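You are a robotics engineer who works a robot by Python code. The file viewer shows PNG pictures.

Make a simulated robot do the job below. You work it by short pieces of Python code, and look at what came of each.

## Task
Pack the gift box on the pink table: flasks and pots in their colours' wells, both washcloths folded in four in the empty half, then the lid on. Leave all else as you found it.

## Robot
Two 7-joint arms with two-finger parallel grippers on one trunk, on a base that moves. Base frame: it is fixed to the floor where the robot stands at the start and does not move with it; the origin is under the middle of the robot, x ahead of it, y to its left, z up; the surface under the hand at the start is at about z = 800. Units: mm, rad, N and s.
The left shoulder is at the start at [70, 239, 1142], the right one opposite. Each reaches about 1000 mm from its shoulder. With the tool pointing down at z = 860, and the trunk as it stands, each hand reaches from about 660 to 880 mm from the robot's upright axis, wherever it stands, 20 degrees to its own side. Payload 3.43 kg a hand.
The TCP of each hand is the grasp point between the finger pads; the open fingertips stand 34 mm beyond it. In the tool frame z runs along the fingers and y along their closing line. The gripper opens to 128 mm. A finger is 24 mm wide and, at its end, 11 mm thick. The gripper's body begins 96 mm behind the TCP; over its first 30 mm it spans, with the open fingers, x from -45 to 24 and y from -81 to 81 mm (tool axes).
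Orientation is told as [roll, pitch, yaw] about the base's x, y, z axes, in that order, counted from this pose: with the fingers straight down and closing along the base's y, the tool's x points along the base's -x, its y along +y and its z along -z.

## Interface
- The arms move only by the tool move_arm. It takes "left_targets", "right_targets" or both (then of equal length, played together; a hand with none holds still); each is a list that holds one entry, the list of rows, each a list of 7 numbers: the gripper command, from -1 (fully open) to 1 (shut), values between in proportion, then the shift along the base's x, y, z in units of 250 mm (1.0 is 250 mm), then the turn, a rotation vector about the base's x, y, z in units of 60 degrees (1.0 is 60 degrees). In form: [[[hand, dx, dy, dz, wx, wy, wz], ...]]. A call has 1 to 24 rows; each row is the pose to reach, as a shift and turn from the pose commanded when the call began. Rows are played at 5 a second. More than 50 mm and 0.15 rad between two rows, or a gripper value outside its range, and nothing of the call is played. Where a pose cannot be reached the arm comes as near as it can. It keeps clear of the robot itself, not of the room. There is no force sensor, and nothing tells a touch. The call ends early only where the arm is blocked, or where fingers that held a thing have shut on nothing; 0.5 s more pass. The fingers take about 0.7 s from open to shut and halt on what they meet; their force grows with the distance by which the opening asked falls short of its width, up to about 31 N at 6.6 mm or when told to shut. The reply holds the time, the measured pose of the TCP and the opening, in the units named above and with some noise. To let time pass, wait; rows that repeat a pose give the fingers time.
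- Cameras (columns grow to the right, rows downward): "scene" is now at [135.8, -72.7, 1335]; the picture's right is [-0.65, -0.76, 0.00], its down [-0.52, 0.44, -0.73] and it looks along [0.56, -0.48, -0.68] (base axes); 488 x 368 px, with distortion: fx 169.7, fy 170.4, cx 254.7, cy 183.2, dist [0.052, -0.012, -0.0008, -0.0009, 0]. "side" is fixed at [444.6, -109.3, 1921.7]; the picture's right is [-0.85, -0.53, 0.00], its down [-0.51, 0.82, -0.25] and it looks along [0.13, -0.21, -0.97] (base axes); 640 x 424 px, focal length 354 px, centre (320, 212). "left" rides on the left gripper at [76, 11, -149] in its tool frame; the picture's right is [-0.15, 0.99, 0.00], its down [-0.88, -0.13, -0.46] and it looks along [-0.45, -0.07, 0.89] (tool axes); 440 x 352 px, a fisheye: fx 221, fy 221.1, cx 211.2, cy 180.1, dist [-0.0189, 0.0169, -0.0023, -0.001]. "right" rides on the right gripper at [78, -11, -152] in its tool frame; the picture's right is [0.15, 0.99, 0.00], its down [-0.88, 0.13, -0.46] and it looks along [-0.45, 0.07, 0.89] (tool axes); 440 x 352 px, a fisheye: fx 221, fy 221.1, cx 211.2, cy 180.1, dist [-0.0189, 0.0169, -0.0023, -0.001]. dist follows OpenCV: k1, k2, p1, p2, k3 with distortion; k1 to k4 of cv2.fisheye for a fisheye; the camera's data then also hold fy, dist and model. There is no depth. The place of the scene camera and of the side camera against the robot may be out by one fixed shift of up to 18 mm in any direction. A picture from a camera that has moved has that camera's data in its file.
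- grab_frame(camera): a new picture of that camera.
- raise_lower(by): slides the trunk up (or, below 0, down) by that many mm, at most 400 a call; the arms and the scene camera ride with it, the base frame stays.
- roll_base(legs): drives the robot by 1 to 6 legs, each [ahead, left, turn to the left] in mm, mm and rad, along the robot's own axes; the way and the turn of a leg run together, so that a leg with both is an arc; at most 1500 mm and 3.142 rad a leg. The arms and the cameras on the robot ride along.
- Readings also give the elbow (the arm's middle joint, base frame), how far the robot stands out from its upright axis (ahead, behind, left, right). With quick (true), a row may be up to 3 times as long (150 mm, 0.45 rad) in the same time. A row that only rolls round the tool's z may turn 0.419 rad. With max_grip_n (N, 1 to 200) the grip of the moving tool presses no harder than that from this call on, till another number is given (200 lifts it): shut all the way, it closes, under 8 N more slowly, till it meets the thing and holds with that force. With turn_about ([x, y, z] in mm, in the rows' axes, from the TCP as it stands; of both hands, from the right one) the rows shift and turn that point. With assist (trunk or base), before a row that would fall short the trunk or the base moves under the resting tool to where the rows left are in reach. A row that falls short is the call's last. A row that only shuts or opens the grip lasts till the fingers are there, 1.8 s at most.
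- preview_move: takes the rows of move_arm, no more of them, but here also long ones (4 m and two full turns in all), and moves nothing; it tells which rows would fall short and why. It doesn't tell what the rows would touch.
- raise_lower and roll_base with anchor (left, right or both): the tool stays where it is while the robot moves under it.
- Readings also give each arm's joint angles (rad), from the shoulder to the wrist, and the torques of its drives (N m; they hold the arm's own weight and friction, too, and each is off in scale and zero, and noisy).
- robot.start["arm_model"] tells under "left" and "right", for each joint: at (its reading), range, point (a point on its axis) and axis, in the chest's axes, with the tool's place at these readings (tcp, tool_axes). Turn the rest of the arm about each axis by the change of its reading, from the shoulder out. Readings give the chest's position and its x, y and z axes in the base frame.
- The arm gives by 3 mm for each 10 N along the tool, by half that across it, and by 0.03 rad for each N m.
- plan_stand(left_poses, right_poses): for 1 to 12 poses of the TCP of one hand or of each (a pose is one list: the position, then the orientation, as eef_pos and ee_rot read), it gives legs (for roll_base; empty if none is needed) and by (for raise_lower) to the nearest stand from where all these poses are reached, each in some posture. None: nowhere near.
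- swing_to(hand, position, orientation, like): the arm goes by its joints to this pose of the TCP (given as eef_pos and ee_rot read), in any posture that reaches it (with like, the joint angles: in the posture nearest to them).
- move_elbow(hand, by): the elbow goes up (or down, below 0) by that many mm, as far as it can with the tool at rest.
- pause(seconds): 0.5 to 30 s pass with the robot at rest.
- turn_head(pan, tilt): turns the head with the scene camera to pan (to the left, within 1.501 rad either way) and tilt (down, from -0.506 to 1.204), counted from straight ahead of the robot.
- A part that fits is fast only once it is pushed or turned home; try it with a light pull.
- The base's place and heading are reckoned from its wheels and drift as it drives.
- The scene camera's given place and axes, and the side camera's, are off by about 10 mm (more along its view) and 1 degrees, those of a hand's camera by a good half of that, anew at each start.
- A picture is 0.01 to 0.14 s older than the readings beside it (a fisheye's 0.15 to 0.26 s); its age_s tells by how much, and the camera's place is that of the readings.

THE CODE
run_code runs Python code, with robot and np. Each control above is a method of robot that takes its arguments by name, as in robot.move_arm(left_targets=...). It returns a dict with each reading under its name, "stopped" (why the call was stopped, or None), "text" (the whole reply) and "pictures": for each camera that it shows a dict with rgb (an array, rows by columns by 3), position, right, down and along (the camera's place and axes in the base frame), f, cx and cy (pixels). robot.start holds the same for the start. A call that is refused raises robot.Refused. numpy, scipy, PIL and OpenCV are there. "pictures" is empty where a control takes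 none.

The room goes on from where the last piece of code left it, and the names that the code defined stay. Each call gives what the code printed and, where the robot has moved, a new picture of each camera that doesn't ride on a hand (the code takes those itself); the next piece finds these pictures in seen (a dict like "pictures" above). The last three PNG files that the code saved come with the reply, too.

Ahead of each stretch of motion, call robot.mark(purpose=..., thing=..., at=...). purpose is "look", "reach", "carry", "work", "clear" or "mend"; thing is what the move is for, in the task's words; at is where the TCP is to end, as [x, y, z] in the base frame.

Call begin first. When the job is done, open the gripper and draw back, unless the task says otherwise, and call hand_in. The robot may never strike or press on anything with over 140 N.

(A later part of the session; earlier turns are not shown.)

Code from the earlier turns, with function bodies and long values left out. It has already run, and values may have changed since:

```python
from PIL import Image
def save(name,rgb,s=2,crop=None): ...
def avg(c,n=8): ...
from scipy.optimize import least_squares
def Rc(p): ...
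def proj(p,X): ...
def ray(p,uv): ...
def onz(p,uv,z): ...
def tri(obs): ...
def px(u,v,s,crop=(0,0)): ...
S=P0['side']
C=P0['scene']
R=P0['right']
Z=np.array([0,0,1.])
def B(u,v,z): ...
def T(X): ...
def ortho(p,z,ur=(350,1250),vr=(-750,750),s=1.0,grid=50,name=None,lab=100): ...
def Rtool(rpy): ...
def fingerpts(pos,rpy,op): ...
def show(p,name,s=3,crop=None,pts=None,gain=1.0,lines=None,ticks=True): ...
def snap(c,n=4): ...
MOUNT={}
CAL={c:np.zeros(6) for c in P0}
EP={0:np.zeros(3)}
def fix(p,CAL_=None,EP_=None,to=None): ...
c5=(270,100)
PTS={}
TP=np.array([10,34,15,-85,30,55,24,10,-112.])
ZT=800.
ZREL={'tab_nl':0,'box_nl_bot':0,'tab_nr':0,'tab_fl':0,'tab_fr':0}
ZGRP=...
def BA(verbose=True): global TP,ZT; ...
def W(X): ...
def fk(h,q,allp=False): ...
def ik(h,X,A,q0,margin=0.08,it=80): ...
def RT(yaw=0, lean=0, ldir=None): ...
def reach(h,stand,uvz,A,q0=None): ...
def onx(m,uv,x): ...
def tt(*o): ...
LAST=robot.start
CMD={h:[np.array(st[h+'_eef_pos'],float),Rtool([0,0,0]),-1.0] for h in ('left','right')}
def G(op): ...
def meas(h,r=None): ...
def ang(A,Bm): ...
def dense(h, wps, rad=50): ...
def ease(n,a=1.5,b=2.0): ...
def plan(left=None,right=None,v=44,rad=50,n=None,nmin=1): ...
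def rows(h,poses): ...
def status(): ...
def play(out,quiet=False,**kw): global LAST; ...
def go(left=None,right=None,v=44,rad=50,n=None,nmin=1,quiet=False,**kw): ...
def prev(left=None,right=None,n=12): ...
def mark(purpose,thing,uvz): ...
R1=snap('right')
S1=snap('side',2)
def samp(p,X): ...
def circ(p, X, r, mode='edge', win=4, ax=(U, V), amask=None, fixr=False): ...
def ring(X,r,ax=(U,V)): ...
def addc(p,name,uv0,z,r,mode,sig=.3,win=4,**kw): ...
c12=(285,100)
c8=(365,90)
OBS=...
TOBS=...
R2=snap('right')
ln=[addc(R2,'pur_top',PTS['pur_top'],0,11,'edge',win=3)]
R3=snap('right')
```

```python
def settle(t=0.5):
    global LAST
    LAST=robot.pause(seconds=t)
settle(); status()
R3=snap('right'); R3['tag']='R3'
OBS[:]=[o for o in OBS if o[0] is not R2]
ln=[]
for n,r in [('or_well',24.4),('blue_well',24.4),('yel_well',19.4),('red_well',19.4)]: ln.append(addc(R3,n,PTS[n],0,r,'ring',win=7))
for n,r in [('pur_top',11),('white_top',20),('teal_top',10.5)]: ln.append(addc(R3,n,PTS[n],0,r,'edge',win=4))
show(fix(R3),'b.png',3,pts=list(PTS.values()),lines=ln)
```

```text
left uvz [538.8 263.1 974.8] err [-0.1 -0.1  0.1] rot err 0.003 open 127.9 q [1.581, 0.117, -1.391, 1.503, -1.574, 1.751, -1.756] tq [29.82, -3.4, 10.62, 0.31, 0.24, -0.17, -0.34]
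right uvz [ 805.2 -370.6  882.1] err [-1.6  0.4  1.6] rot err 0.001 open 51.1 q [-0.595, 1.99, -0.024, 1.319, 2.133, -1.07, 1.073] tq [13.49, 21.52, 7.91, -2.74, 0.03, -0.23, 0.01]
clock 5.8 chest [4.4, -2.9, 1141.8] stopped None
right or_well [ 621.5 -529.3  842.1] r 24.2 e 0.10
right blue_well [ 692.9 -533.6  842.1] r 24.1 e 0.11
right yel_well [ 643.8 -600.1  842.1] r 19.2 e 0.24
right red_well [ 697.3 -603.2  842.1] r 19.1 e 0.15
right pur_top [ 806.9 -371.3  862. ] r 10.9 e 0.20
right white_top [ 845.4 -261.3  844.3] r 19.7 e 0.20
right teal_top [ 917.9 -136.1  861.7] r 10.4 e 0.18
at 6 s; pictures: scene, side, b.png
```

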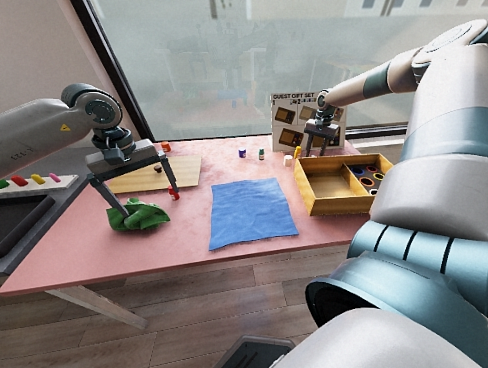

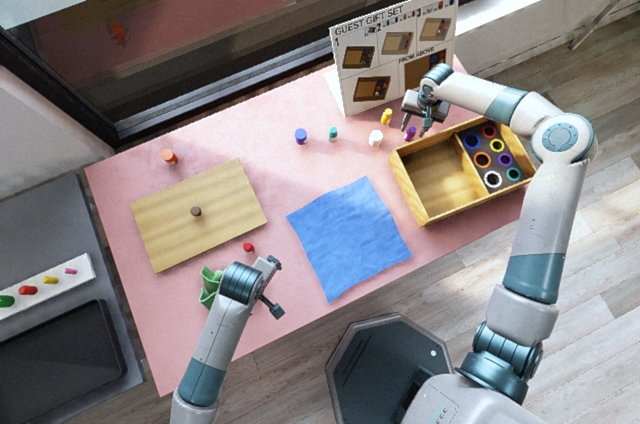

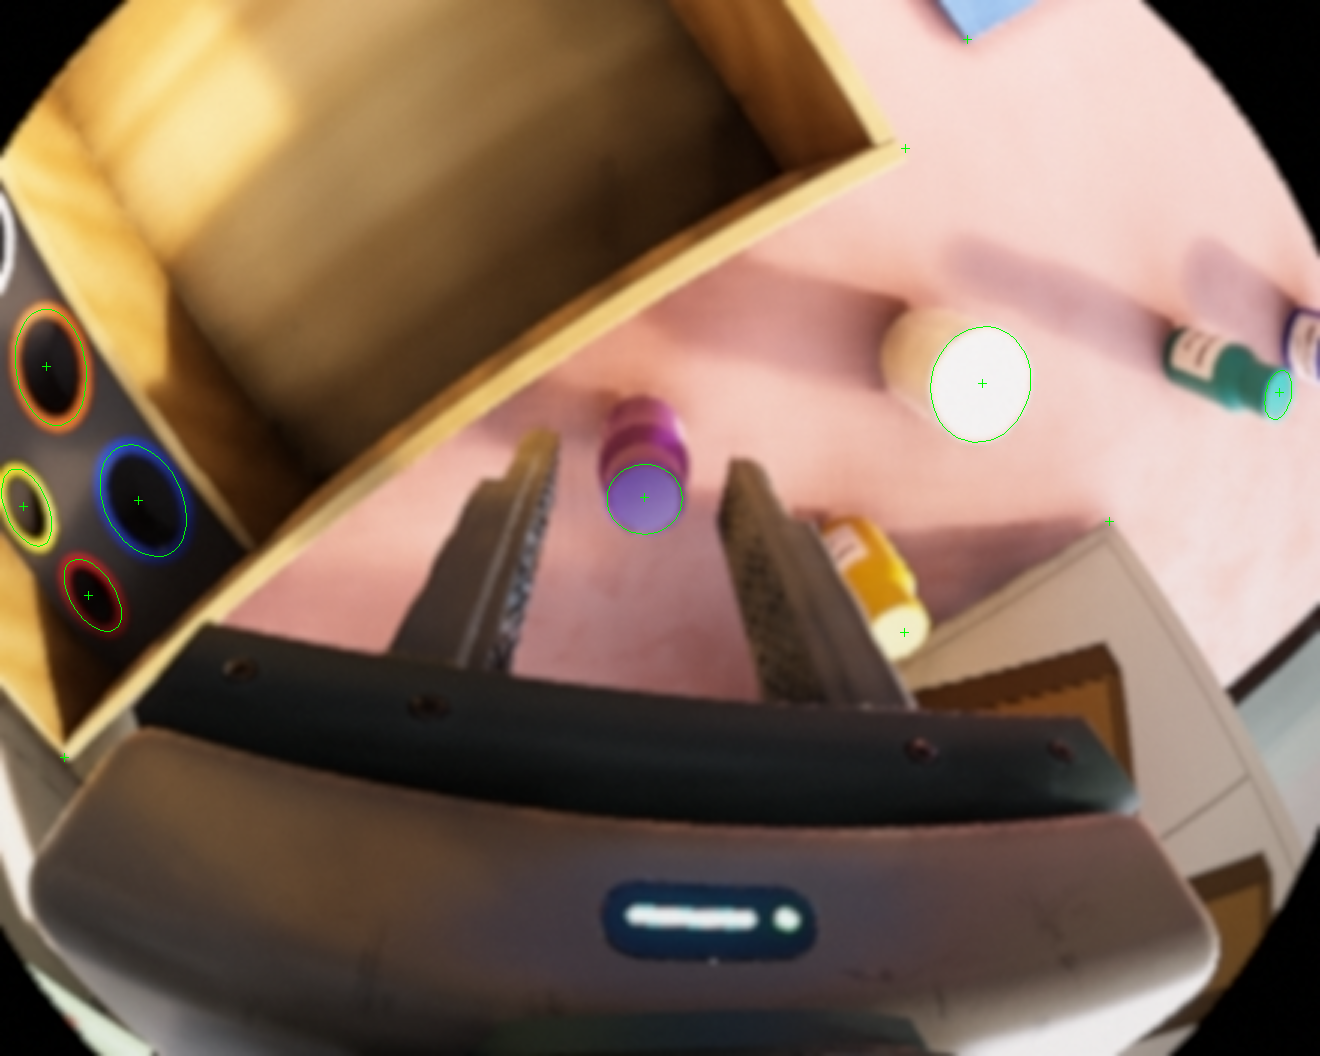

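```python
POFF={}; PSIG={id(R1):np.array([3,3,6.])}
def BA(verbose=True,names_show=None):
    global TP,ZT
    names=sorted({o[2] for o in OBS}); cams=list(CAL); eps=[e for e in EP if e!=0]
    for n in names:
        if n not in PTS:
            oo=[(fix(o[0],to=0),o[1]) for o in OBS if o[2]==n]
            PTS[n]=tri(oo)[0] if len(oo)>1 else onz(*oo[0],ZT)
    pics={}
    for o in OBS: pics.setdefault(id(o[0]),(o[0],[]))[1].append(o)
    hp=[k for k,(p,_) in pics.items() if p['cam'] in MOUNT]
    x0=np.concatenate([CAL[c] for c in cams]+[EP[e] for e in eps]+[TP,[ZT]]+[PTS[n] for n in names]+[POFF.get(k,np.zeros(3)) for k in hp])
    def un(x):
        cal={c:x[6*i:6*i+6] for i,c in enumerate(cams)}; k=24
        ep={0:np.zeros(3)}
        for e in eps: ep[e]=x[k:k+3]; k+=3
        tp=x[k:k+9]; zt=x[k+9]; k+=10; k2=k+3*len(names)
        return cal,ep,tp,zt,{n:x[k+3*i:k+3*i+3] for i,n in enumerate(names)},{n:x[k2+3*i:k2+3*i+3] for i,n in enumerate(hp)}
    def res(x,rep=False):
        cal,ep,tp,zt,pt,po=un(x); r=[]
        for k,(p,oo) in pics.items():
            q=fix(p,cal,ep,0)
            if k in po: q['position']=q['position']+po[k]; r.append(po[k]/PSIG.get(k,.5))
            e=proj(q,np.array([pt[o[2]] for o in oo]))-np.array([o[1] for o in oo])
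            r.append((e/np.array([o[3] for o in oo])[:,None]).ravel())
            if rep:
                for o,ee in zip(oo,e):
                    if np.hypot(*ee)>1.0: print('  res',p['cam'],p.get('tag',''),o[2],ee)
        mm={h:fix(MOUNT[h],cal,ep) for h in MOUNT}
        for h in mm:
            tb=[t for t in TOBS if t[0]==h]
            X=[{'tip':lambda:[k[1]*tp[0],k[2]*k[3]/2,tp[1]],'s':lambda:[tp[2],k[2]*tp[4+k[1]],tp[3]],'led':lambda:tp[6:9]}[k[0]]() for _,_,k,_ in tb]
            r.append(((proj(mm[h],np.array(X))-np.array([t[1] for t in tb]))/np.array([t[3] for t in tb])[:,None]).ravel())
        for c in cams:
            r.append(cal[c]/(np.array([6,6,8,12,12,12.]) if c in MOUNT else np.array([12,12,16,15,15,15.])))
        for e in eps: r.append(ep[e]/np.array([20,20,30.]))
        r.append([(tp[0]-10.5)/2,(tp[1]-34)/1,(zt-800)/8,(tp[3]+100)/15,(tp[6]-24)/2])
        r.append([(pt[n][2]-zt-dz)/0.3 for n,dz in ZREL.items() if n in pt])
        for g in ZGRP.values():
            zz=np.array([pt[n][2] for n in g if n in pt])
            if len(zz): r.append((zz-zz.mean())/0.2)
        return np.concatenate(r)
    s=least_squares(res,x0,loss='soft_l1',f_scale=1.5,x_scale=1.0,max_nfev=25)
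    cal,ep,TP,ZT,pt,po=un(s.x); CAL.update(cal); EP.update(ep); PTS.update(pt); POFF.update(po)
    if verbose:
        res(s.x,True); sd=np.sqrt(np.diag(np.linalg.pinv(s.jac.T@s.jac))); cs,es,ts,zs,ps,_=un(sd)
        print('cost',s.cost,'ZT',ZT,zs,'TP',TP,'EP',EP,[(pics[k][0].get('tag'),po[k]) for k in hp])
        for c in cams: print(c,CAL[c],cs[c])
        for n in names_show or names: print(n,T(W(PTS[n])),ps[n])
OBS+=[(R3,px(903,631,3),'yel_top',.5),(R3,px(65,762,3),'box_fr_top',.7),(R3,px(1109,525,3),'card_bl',.7),(R3,px(968,41,3),'blue_fr',.6)]
def sync(*hs):
    for h in hs or ('left','right'): CMD[h][0]=meas(h)[0]
def grip(h,g,**kw):
    hs=[h] if isinstance(h,str) else h
    return play({k:[(CMD[k][0],CMD[k][1],g)] for k in hs},**kw)
def tool(h,X):
    p,A=meas(h); return A.T@(np.asarray(X)-p)
BA(names_show=['pur_top','pur_well','yel_top','teal_top','white_top','box_fr_top'])
print('in tool',tool('right',PTS['pur_top']))
grip('right',1.0,max_grip_n=15)
Rg=snap('right')
X,r,e=circ(fix(Rg),PTS['pur_top'],10.9,'edge',3); print('held top in tool',tool('right',X),r,e)
sync('right')
w=T(PTS['pur_well'])
mark('carry','purple flask',(w[0],w[1],895))
go(right=[((806,-371,1005),),((w[0],w[1],1005),RT(-90)),((w[0],w[1],938),)],rad=45)
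settle()
R4=snap('right'); R4['tag']='R4'
show(fix(R4),'a.png',3,pts=list(PTS.values()))
show(fix(R4),'b.png',8,(130,90,300,210))
```

```text
res side  box_nl_top [ 1.5 -0.5]
  res right R3 box_fr_top [ 0.4 -1.1]
cost 30.673085997435575 ZT 795.5297566543735 3.407187188968682 TP [  10.4   34.1   23.4 -104.4   28.1   51.2   24.9    6.3 -127.7] EP {0: array([0., 0., 0.])} [(None, array([-0.1, -0.1,  0.2])), (None, array([-0.3, -0.2,  0.3])), ('R1', array([ 1.2, -0.3, -1.4])), ('R3', array([ 0.4,  0.3, -0.5]))]
scene [ 5.7  5.8  5.  -3.8  9.2 -0.3] [3.2 4.4 1.6 6.  3.5 2.5]
side [-3.2 -3.2  6.2  2.5 -1.6  3.6] [4.5 6.5 2.9 5.5 3.6 1.9]
left [ -7.   -2.6 -13.  -10.8  -0.3  -0.3] [0.3 1.  1.2 4.2 2.2 2. ]
right [ -2.5   7.4   0.2 -15.3  -4.1  -2.6] [0.5 0.8 1.1 3.1 2.1 1.8]
pur_top [ 808.2 -371.4  858.9] [0.8 1.4 3.8]
pur_well [ 589.8 -598.8  839.9] [0.9 1.  1.6]
yel_top [ 898.4 -328.   862. ] [1.3 1.2 2.4]
teal_top [ 918.3 -135.   860.1] [1.2 0.8 1.7]
white_top [ 845.9 -260.9  843. ] [1.  0.7 2.1]
box_fr_top [ 738.4 -646.   892.1] [1.5 2.1 2. ]
in tool [-2.7  1.5 23.2]
left uvz [538.8 262.8 974.8] err [-0.1 -0.3  0.1] rot err 0.003 open 127.9 q [1.581, 0.117, -1.391, 1.503, -1.574, 1.751, -1.756] tq [29.74, -1.05, 11.48, 0.71, 0.27, -0.04, -0.24]
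right uvz [ 805.7 -370.6  882. ] err [-1.1  0.4  1.5] rot err 0.003 open 23.8 q [-0.595, 1.988, -0.023, 1.319, 2.131, -1.068, 1.073] tq [13.34, 21.79, 7.72, -2.7, -0.05, -0.15, 0.0]
clock 7.6 chest [4.4, -3.0, 1141.8] stopped None
held top in tool [-3.4 -0.2 23.1] 11.265765496925319 0.23235279297868716
left uvz [538.6 263.  974.8] err [-0.3 -0.2  0.1] rot err 0.003 open 127.9 q [1.581, 0.117, -1.391, 1.497, -1.573, 1.751, -1.759] tq [29.72, -3.11, 11.47, 0.29, 0.31, -0.05, -0.34]
right uvz [ 588.9 -599.2  938.3] err [-1.  -0.4  0.3] rot err 0.005 open 23.8 q [0.469, 2.197, -1.269, 1.576, 2.251, -0.977, 1.395] tq [-1.29, 24.1, 7.31, -3.73, 0.03, -0.3, -0.07]
clock 10.9 chest [3.0, -2.9, 1141.1] stopped None
at 11 s; pictures: scene, side, a.png, b.png
```

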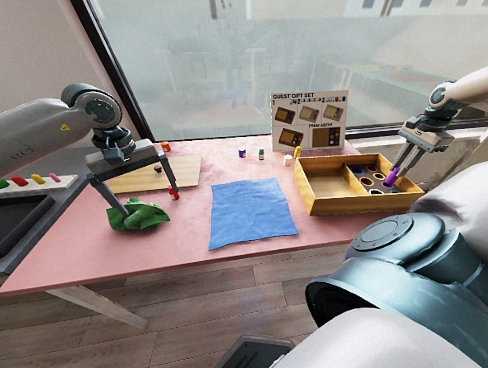

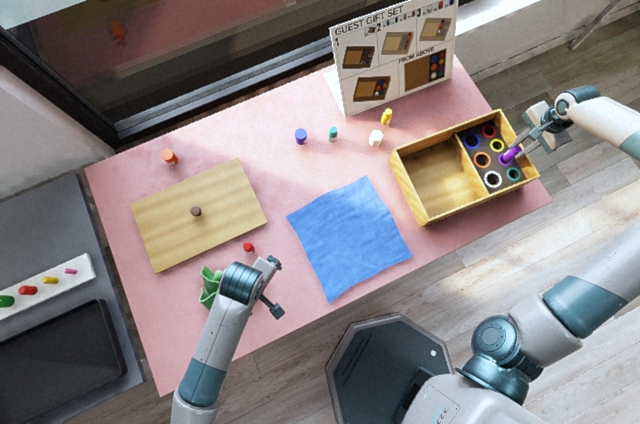

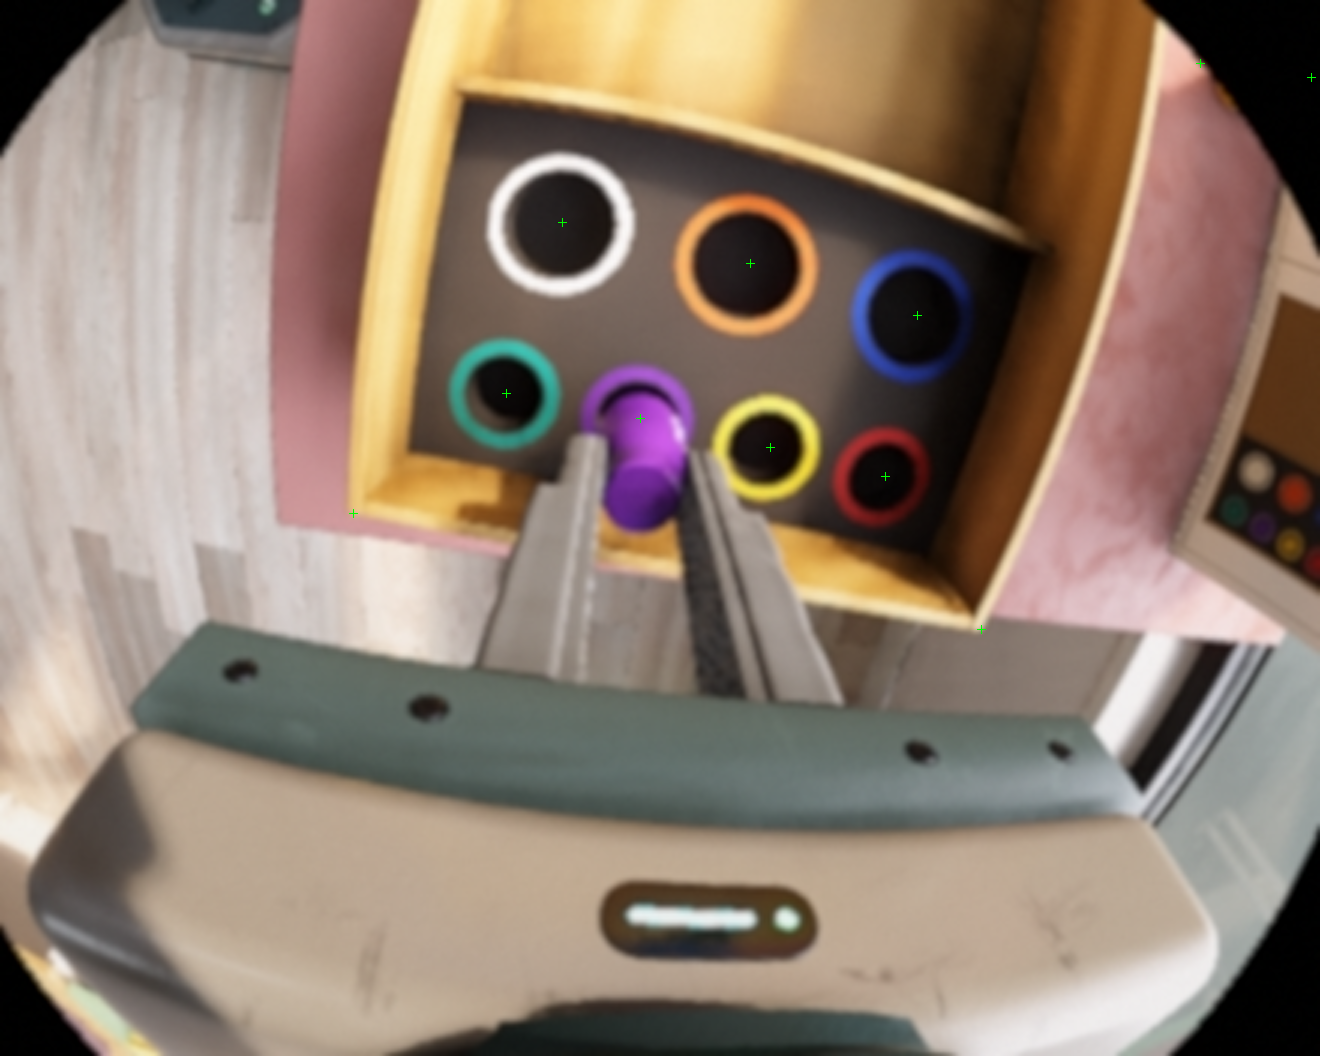

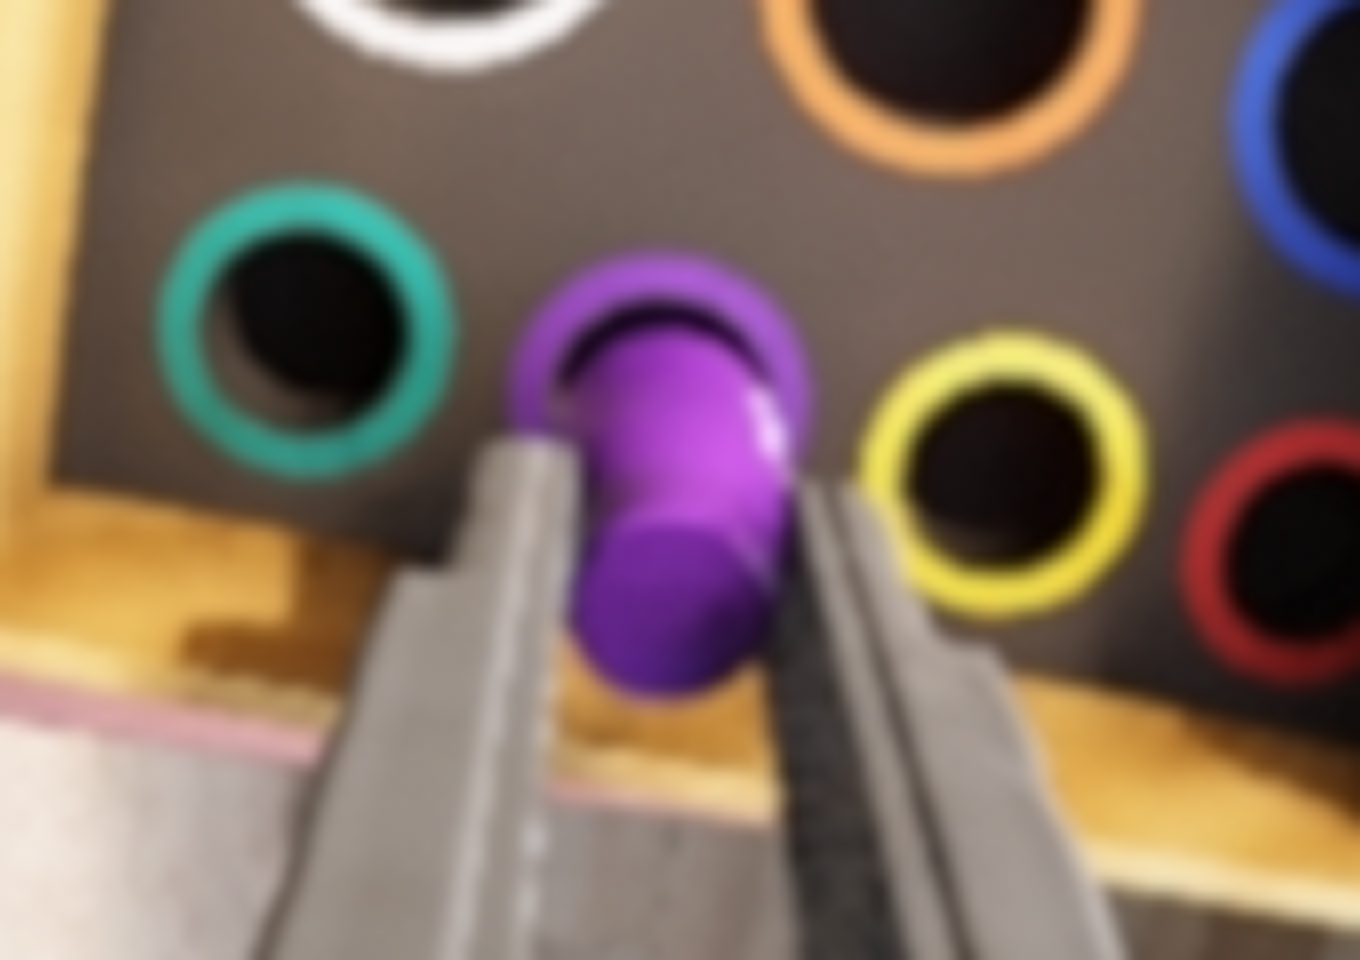

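```python
for n,r in [('wh_well',24.4),('or_well',24.4),('blue_well',24.4),('yel_well',19.4),('red_well',19.4),('teal_well',19.4)]: addc(R4,n,PTS[n],0,r,'ring',win=6,sig=.2)
OBS+=[(R4,px(978,632,3),'box_fr_top',.5),(R4,px(347,516,3),'box_nr_top',.6),(R4,px(279,523,3),'tab_nr',.5),(S,px(1412,505,5,c5),'tab_nr',.4),(R4,px(1284,640,3),'tab_fr',.8),(S,px(1073,428,8,(320,0)),'tab_fr',.5)]
BA(names_show=['pur_well','yel_well','teal_well','red_well','wh_well','or_well','blue_well','tab_nr','tab_fr','tab_nl','box_nl_bot','box_nr_top','box_fr_top','yel_top','teal_top','white_top','pur_top'])
q=fix(R4); p,A=meas('right')
X,r,e=circ(q,p+A@np.array([-3,0,23.]),11,'edge',2.5); print('top',tool('right',X),r,e)
X,r,e=circ(q,PTS['teal_well'],16,'edge',2.5); print('well inner',r,e)
X,r,e=circ(q,PTS['or_well'],21,'edge',2.5); print('pot well inner',r,e)
ln=[ring(p+A@np.array([-2.5,0,z]),rr) for z,rr in [(23,11),(23+61,13.5),(23+20,13.5)]]+[ring(PTS['pur_well'],16)]
show(q,'b.png',14,(185,115,245,185),lines=ln); show(q,'c.png',14,(185,115,245,185),gain=1.4)
print('well in tool',tool('right',PTS['pur_well']))
```

```text
right wh_well [ 548.3 -526.9  839.9] r 24.5 e 0.06
right or_well [ 620.3 -531.6  839.9] r 24.5 e 0.05
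right blue_well [ 692.3 -536.2  840. ] r 24.4 e 0.05
right yel_well [ 642.6 -603.2  839.9] r 19.4 e 0.07
right red_well [ 696.6 -606.8  839.9] r 19.4 e 0.04
right teal_well [ 534.6 -596.2  839.9] r 19.4 e 0.06
  res side  tab_nl [ 1.5 -0.3]
  res side  tab_nr [-0.2 -2.3]
  res left  tab_nl [2.1 0.6]
  res right  tab_nl [1.6 0.9]
  res side  box_nl_top [ 1.5 -0.4]
  res right R3 box_fr_top [ 0.3 -1. ]
  res right R4 tab_fr [-26.4  -1.6]
cost 100.42639700746943 ZT 808.3968063017791 4.13078037414467 TP [  10.5   34.1   23.9 -104.8   28.1   51.2   25.4    6.3 -128.1] EP {0: array([0., 0., 0.])} [(None, array([-0.2, -0.1,  0.3])), (None, array([-0.5, -0. ,  0.3])), ('R1', array([ 0.7, -0.3, -1.4])), ('R3', array([ 0. ,  0.2, -0.5])), ('R4', array([ 0.7,  0.3, -0.1]))]
scene [ 5.9  4.7  4.4 -2.8  9.1 -0.9] [3.2 4.3 1.6 5.8 3.4 2.3]
side [-2.7 -4.3  6.4  3.6 -1.8  3.3] [4.5 5.6 2.8 4.7 3.6 1.7]
left [ -7.1  -3.  -13.7  -9.   -1.   -1.2] [0.3 0.9 1.2 3.9 2.2 2. ]
right [ -2.4   7.1  -0.5 -13.9  -3.7  -3. ] [0.4 0.7 1.1 2.6 1.8 1.4]
pur_well [ 589.2 -598.8  840.4] [0.7 0.7 1.5]
yel_well [ 643.1 -602.3  840.4] [0.6 0.7 1.5]
teal_well [ 535.  -595.3  840.4] [0.7 0.6 1.5]
red_well [ 696.9 -606.   840.4] [0.6 0.7 1.5]
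wh_well [ 548.7 -526.   840.4] [0.6 0.5 1.5]
or_well [ 620.7 -530.7  840.4] [0.5 0.5 1.5]
blue_well [ 692.7 -535.4  840.4] [0.6 0.6 1.5]
tab_nr [ 410.6 -684.2  808.4] [3.2 1.3 4.1]
tab_fr [1028.  -682.1  808.5] [2.4 4.5 4.1]
tab_nl [402.7 659.3 808.3] [2.9 4.3 4.1]
box_nl_bot [ 510.3 -251.9  808.4] [1.7 3.  4.1]
box_nr_top [ 489.6 -631.3  892.8] [1.1 0.9 1.6]
box_fr_top [ 737.6 -646.6  892.8] [0.8 1.2 1.6]
yel_top [ 897.5 -328.1  863. ] [1.3 1.2 2.4]
teal_top [ 917.6 -135.4  860.8] [1.2 0.8 1.7]
white_top [ 845.3 -261.1  843.8] [1.  0.6 2.1]
pur_top [ 807.6 -371.4  859.7] [0.7 1.4 3.7]
top [-3.1 -0.2 23. ] 10.975462438309128 0.22832662037972698
well inner 15.908749210544608 0.11828056038391419
pot well inner 20.854091016762748 0.059487229047977916
well in tool [-0.1  0.1 97.9]
at 11 s; pictures: b.png, c.png
```

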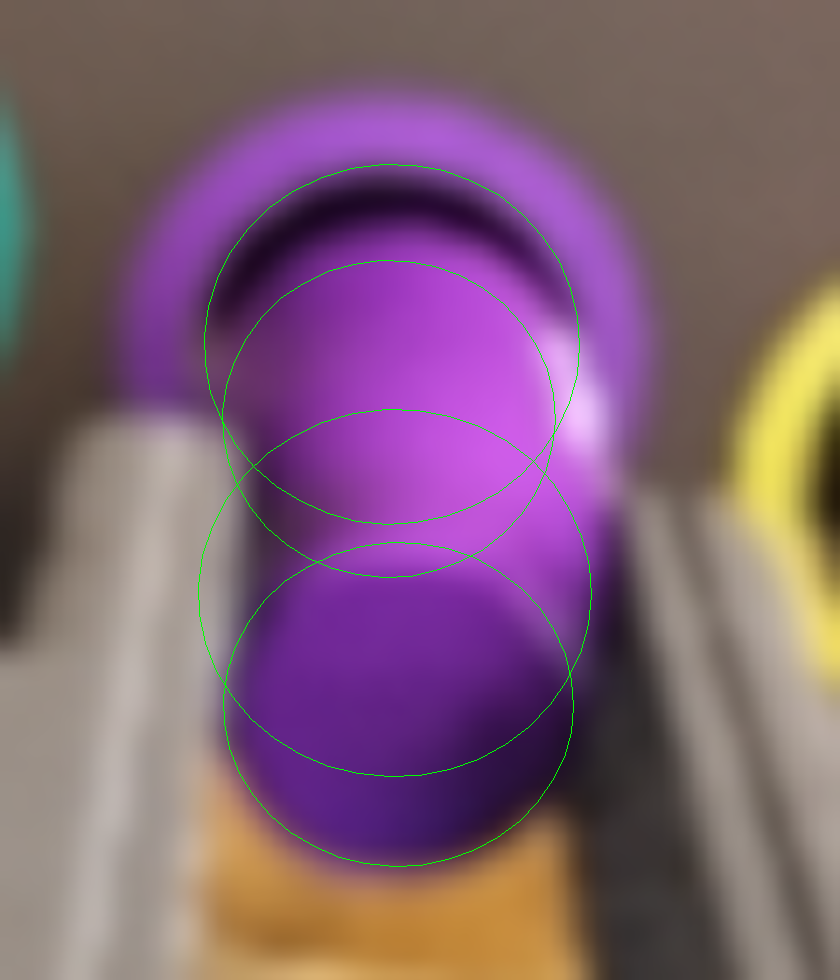

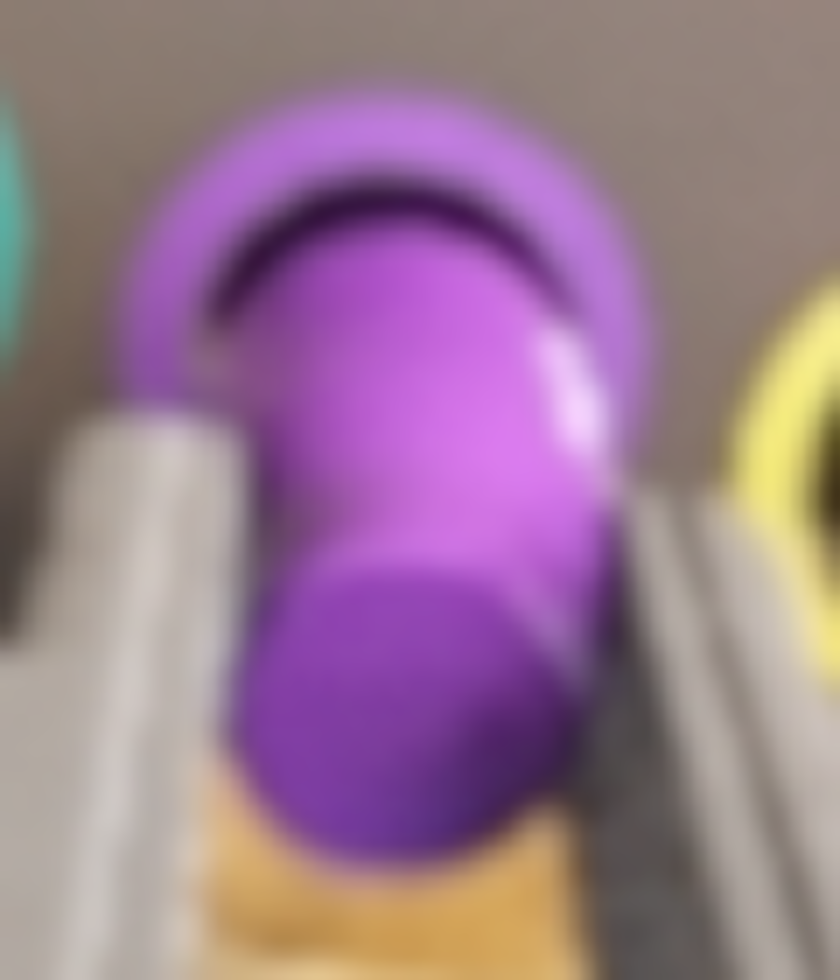

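```python
OBS[:]=[o for o in OBS if o[2] not in ('tab_fr','tab_nr')]; PTS.pop('tab_fr'); PTS.pop('tab_nr')
BA(names_show=['pur_well','yel_top'])
p,A=meas('right'); foot=p+A@np.array([-1.3,0.5,85]); d=PTS['pur_well']-foot; d[2]=0; print(T(d))
sync('right'); t=T(p+d)
go(right=[((t[0],t[1],930),),((t[0],t[1],903),)],v=10)
settle()
R5=snap('right'); q=fix(R5); p,A=meas('right')
X,r,e=circ(q,p+A@np.array([-3,0,23.]),11,'edge',2.5); print('top',tool('right',X),r,e)
show(q,'b.png',8,(130,90,300,210),gain=1.3)
```

```text
res side  box_nl_top [ 1.6 -0.5]
  res right R3 box_fr_top [ 0.3 -1. ]
cost 32.698188789540005 ZT 795.3184902899332 3.2592117099988536 TP [  10.5   34.1   23.5 -104.5   28.1   51.2   25.     6.3 -127.8] EP {0: array([0., 0., 0.])} [(None, array([-0. , -0. ,  0.2])), (None, array([-0.6, -0.1,  0.2])), ('R1', array([ 0.9, -0.5, -1.2])), ('R3', array([ 0.2,  0.1, -0.4])), ('R4', array([ 0.4,  0. , -0.1]))]
scene [ 5.3  6.6  4.3 -4.8  8.5 -1.4] [3.2 4.3 1.6 5.9 3.4 2.2]
side [-3.5 -1.9  4.9  1.4 -1.7  2.4] [4.1 5.7 2.6 4.7 3.3 1.5]
left [ -7.   -2.7 -13.2 -10.   -0.4  -0.7] [0.3 0.9 1.2 3.9 2.2 1.9]
right [ -2.4   7.4   0.  -15.3  -3.8  -3.5] [0.4 0.7 1.1 2.6 1.7 1.3]
pur_well [ 589.1 -599.4  839.6] [0.7 0.7 1.5]
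yel_top [ 898.1 -328.3  862.5] [1.2 1.1 2.3]
[-0.5  0.6  0. ]
left uvz [538.3 263.6 974.9] err [-0.5  0.5  0.2] rot err 0.002 open 127.9 q [1.581, 0.117, -1.391, 1.497, -1.574, 1.751, -1.759] tq [28.99, -3.42, 10.98, 0.06, 0.24, -0.07, -0.31]
right uvz [ 588.4 -598.3  905.7] err [-0.2  0.1  2.7] rot err 0.005 open 23.8 q [0.471, 2.154, -1.311, 1.58, 2.229, -0.918, 1.408] tq [-1.31, 21.64, 5.14, -2.51, -0.18, -0.09, -0.04]
clock 12.8 chest [3.0, -2.1, 1141.3] stopped None
top [-3.6 -0.2 23. ] 11.176087851861823 0.49117065800613674
at 13 s; pictures: scene, side, b.png
```

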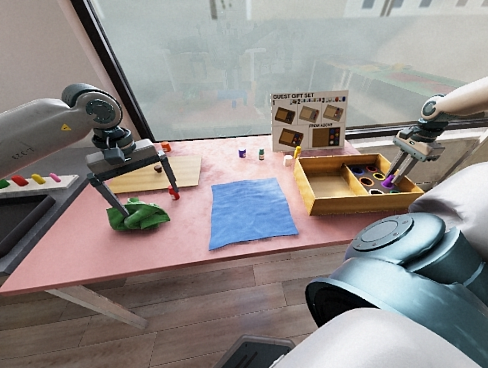

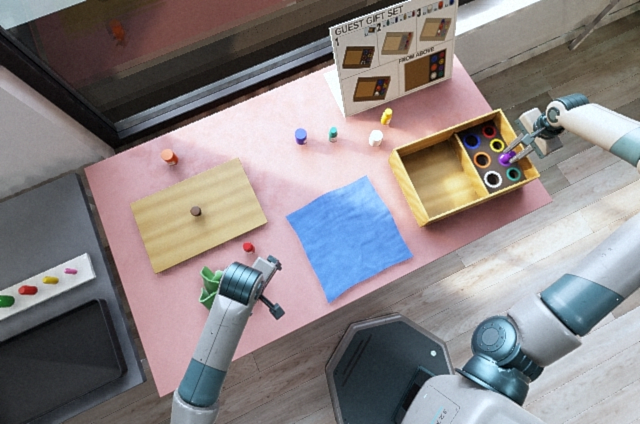

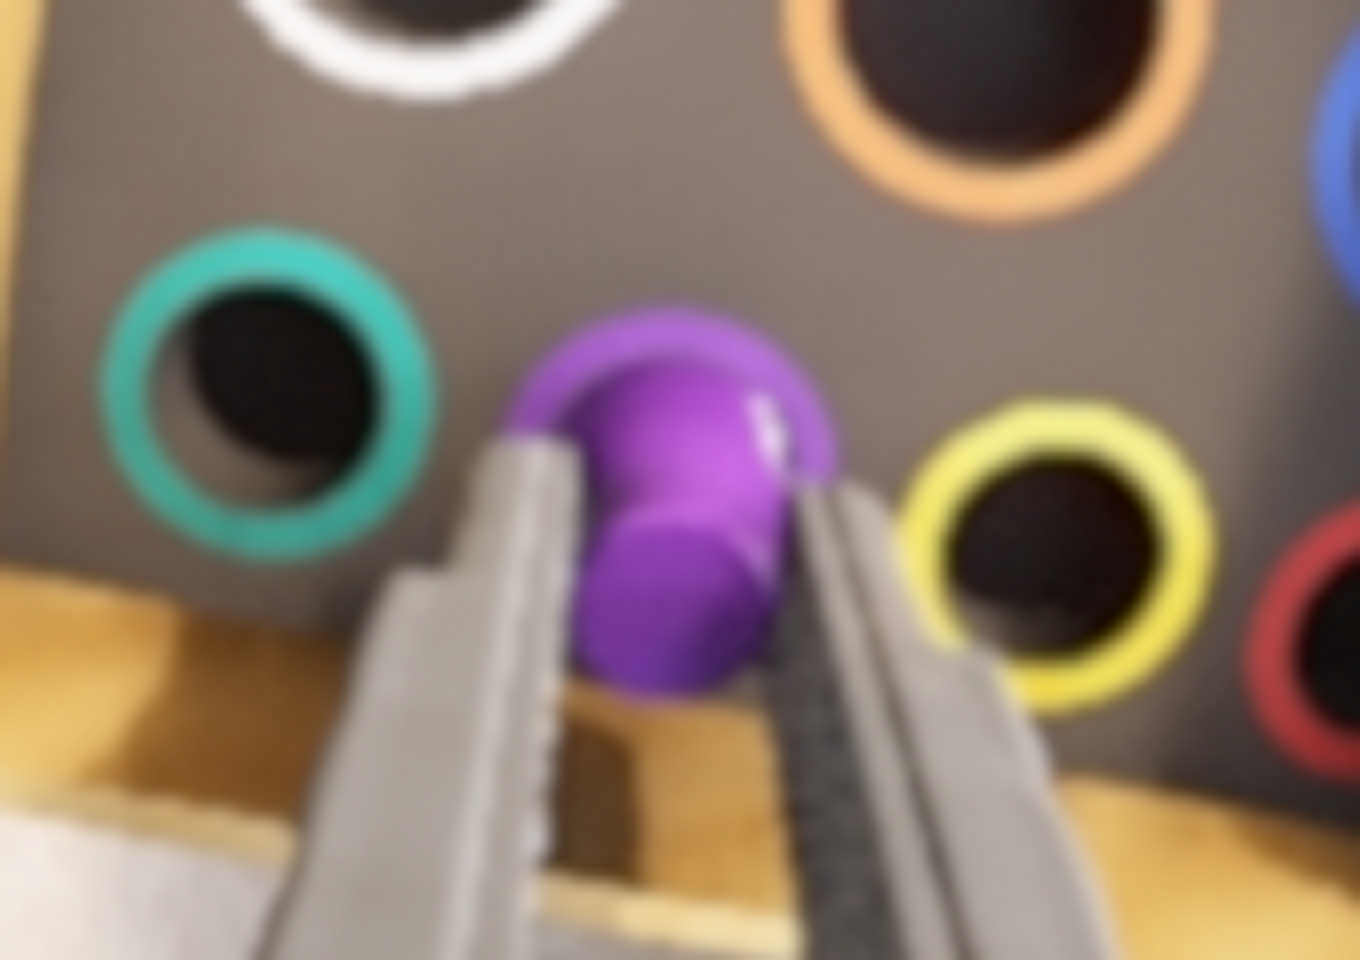

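```python
ims=[]
for pic in (R4,R5):
    q=fix(pic); c=proj(q,PTS['teal_well']).astype(int)
    cr=(c[0]-24,c[1]-24,c[0]+24,c[1]+24)
    ims.append(np.hstack([show(q,None,14,cr,gain=2.2),show(q,None,14,cr,gain=2.2,lines=[ring(PTS['teal_well']-Z*d,15.9) for d in (0,20,30,40)])]))
Image.fromarray(np.vstack(ims)).save('a.png')
def force(h,tq,tq0,q):
    x,a,ps,ax=fk(h,q,True); J=np.cross(ax,x-ps)/1000
    return np.linalg.lstsq(J[:5],-(np.array(tq)-np.array(tq0))[:5],rcond=None)[0]
print(force('right',LAST['right_joint torques'],[-1.29, 24.1, 7.31, -3.73, 0.03, -0.3, -0.07],LAST['right_joint angles']))
show(fix(R4),'b.png',8,(150,40,300,125),gain=2.5)
```

```text
[0.5 0.2 5.3]
at 13 s; pictures: a.png, b.png
```

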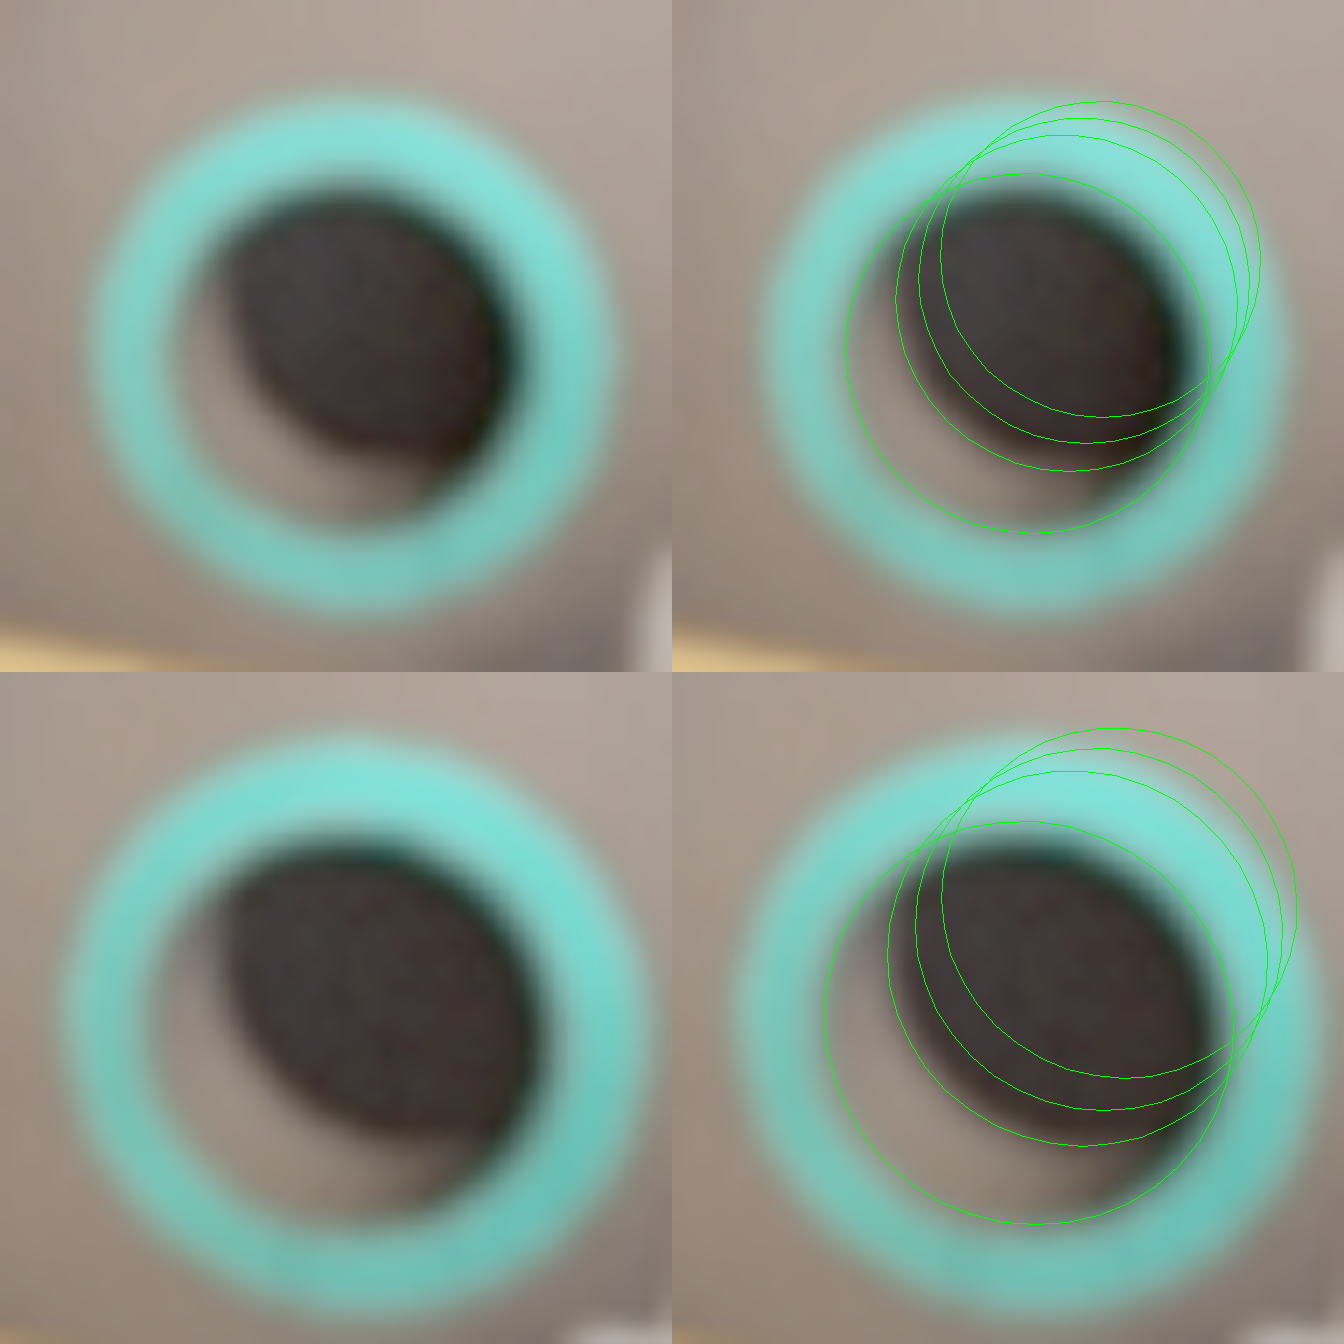

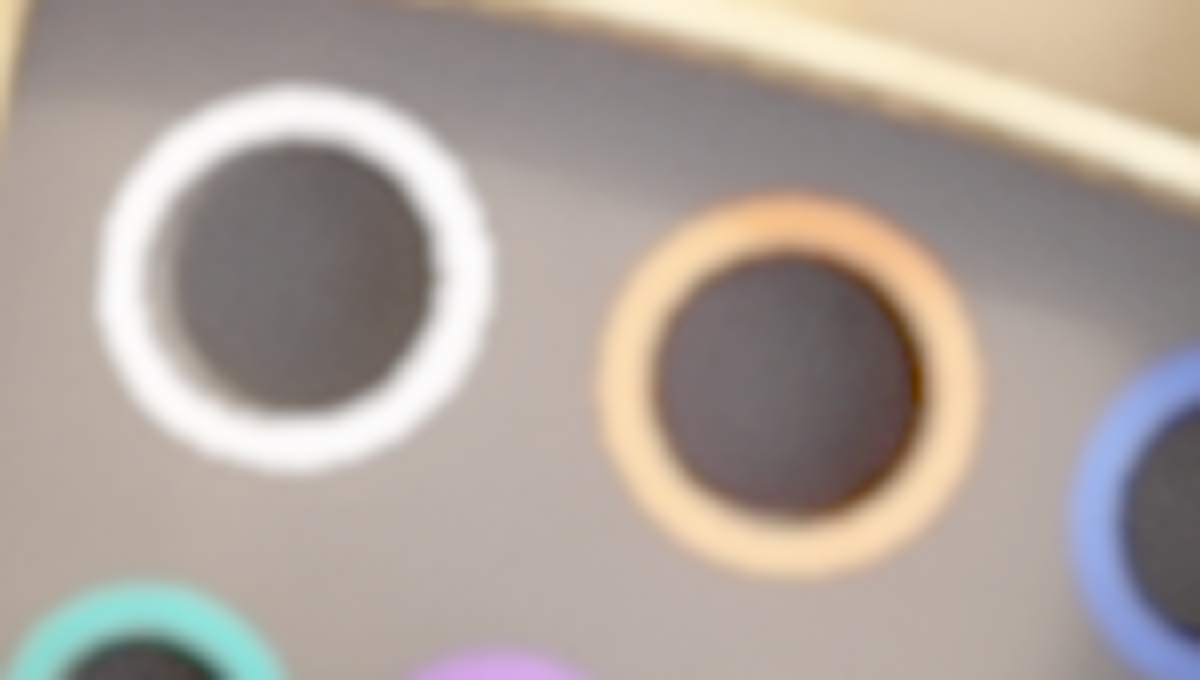

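```python
ims=[]
for pic in (R1,R3):
    q=fix(pic); row=[]
    for n,r in (('teal_top',14.2),('white_top',19.3)):
        X=PTS[n]; c=proj(q,np.r_[X[:2],825]).astype(int); cr=(c[0]-30,c[1]-25,c[0]+30,c[1]+25)
        row.append(show(q,None,12,cr,lines=[ring(np.r_[X[:2],z],r) for z in (790,800)]+[ring(np.r_[X[:2],X[2]-(22 if n[0]=='t' else 0)],r)]))
    ims.append(np.hstack(row))
Image.fromarray(np.vstack(ims)).save('a.png')
```

```text
at 13 s; pictures: a.png
```

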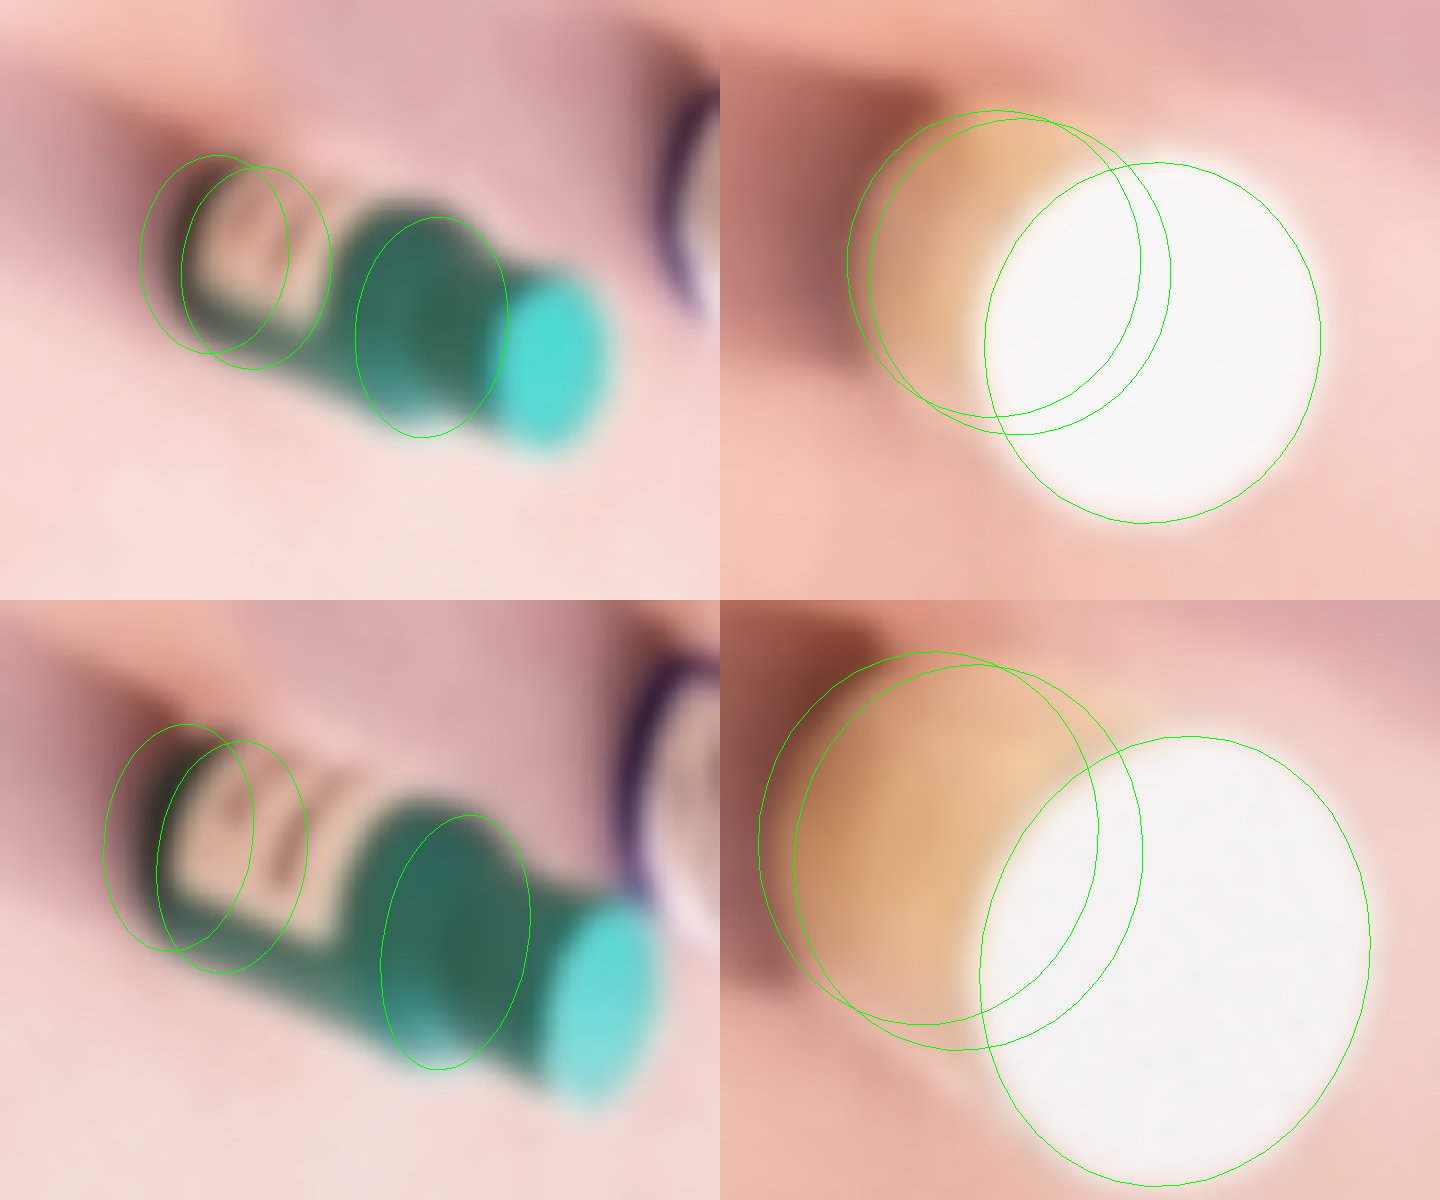

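```python
mark('work','purple flask',(588.4,-598.3,905))
t=T(CMD['right'][0])
go(right=[((t[0],t[1],897.5),)],nmin=2)
print(force('right',LAST['right_joint torques'],[-1.29, 24.1, 7.31, -3.73, 0.03, -0.3, -0.07],LAST['right_joint angles']))
R6=snap('right'); q=fix(R6); p,A=meas('right')
X,r,e=circ(q,p+A@np.array([-3,0,23.]),11,'edge',2.5); print('top',tool('right',X),r,e)
show(q,'b.png',8,(130,90,300,210),gain=1.3)
```

```text
left uvz [538.1 264.1 974.9] err [-0.7  1.   0.2] rot err 0.002 open 127.9 q [1.581, 0.113, -1.391, 1.494, -1.574, 1.751, -1.761] tq [29.16, -2.21, 11.4, -0.39, 0.19, -0.12, -0.35]
right uvz [ 588.7 -598.1  905.7] err [0.1 0.3 8.2] rot err 0.003 open 23.8 q [0.471, 2.149, -1.309, 1.573, 2.231, -0.92, 1.407] tq [-2.37, 15.51, 2.51, -1.04, -0.26, 0.12, -0.08]
clock 14.0 chest [2.7, -0.5, 1141.4] stopped None
[ 0.5  1.1 17.5]
top [-3.3 -0.1 23. ] 11.34763730023156 0.6025005699718506
at 14 s; pictures: scene, side, b.png
```

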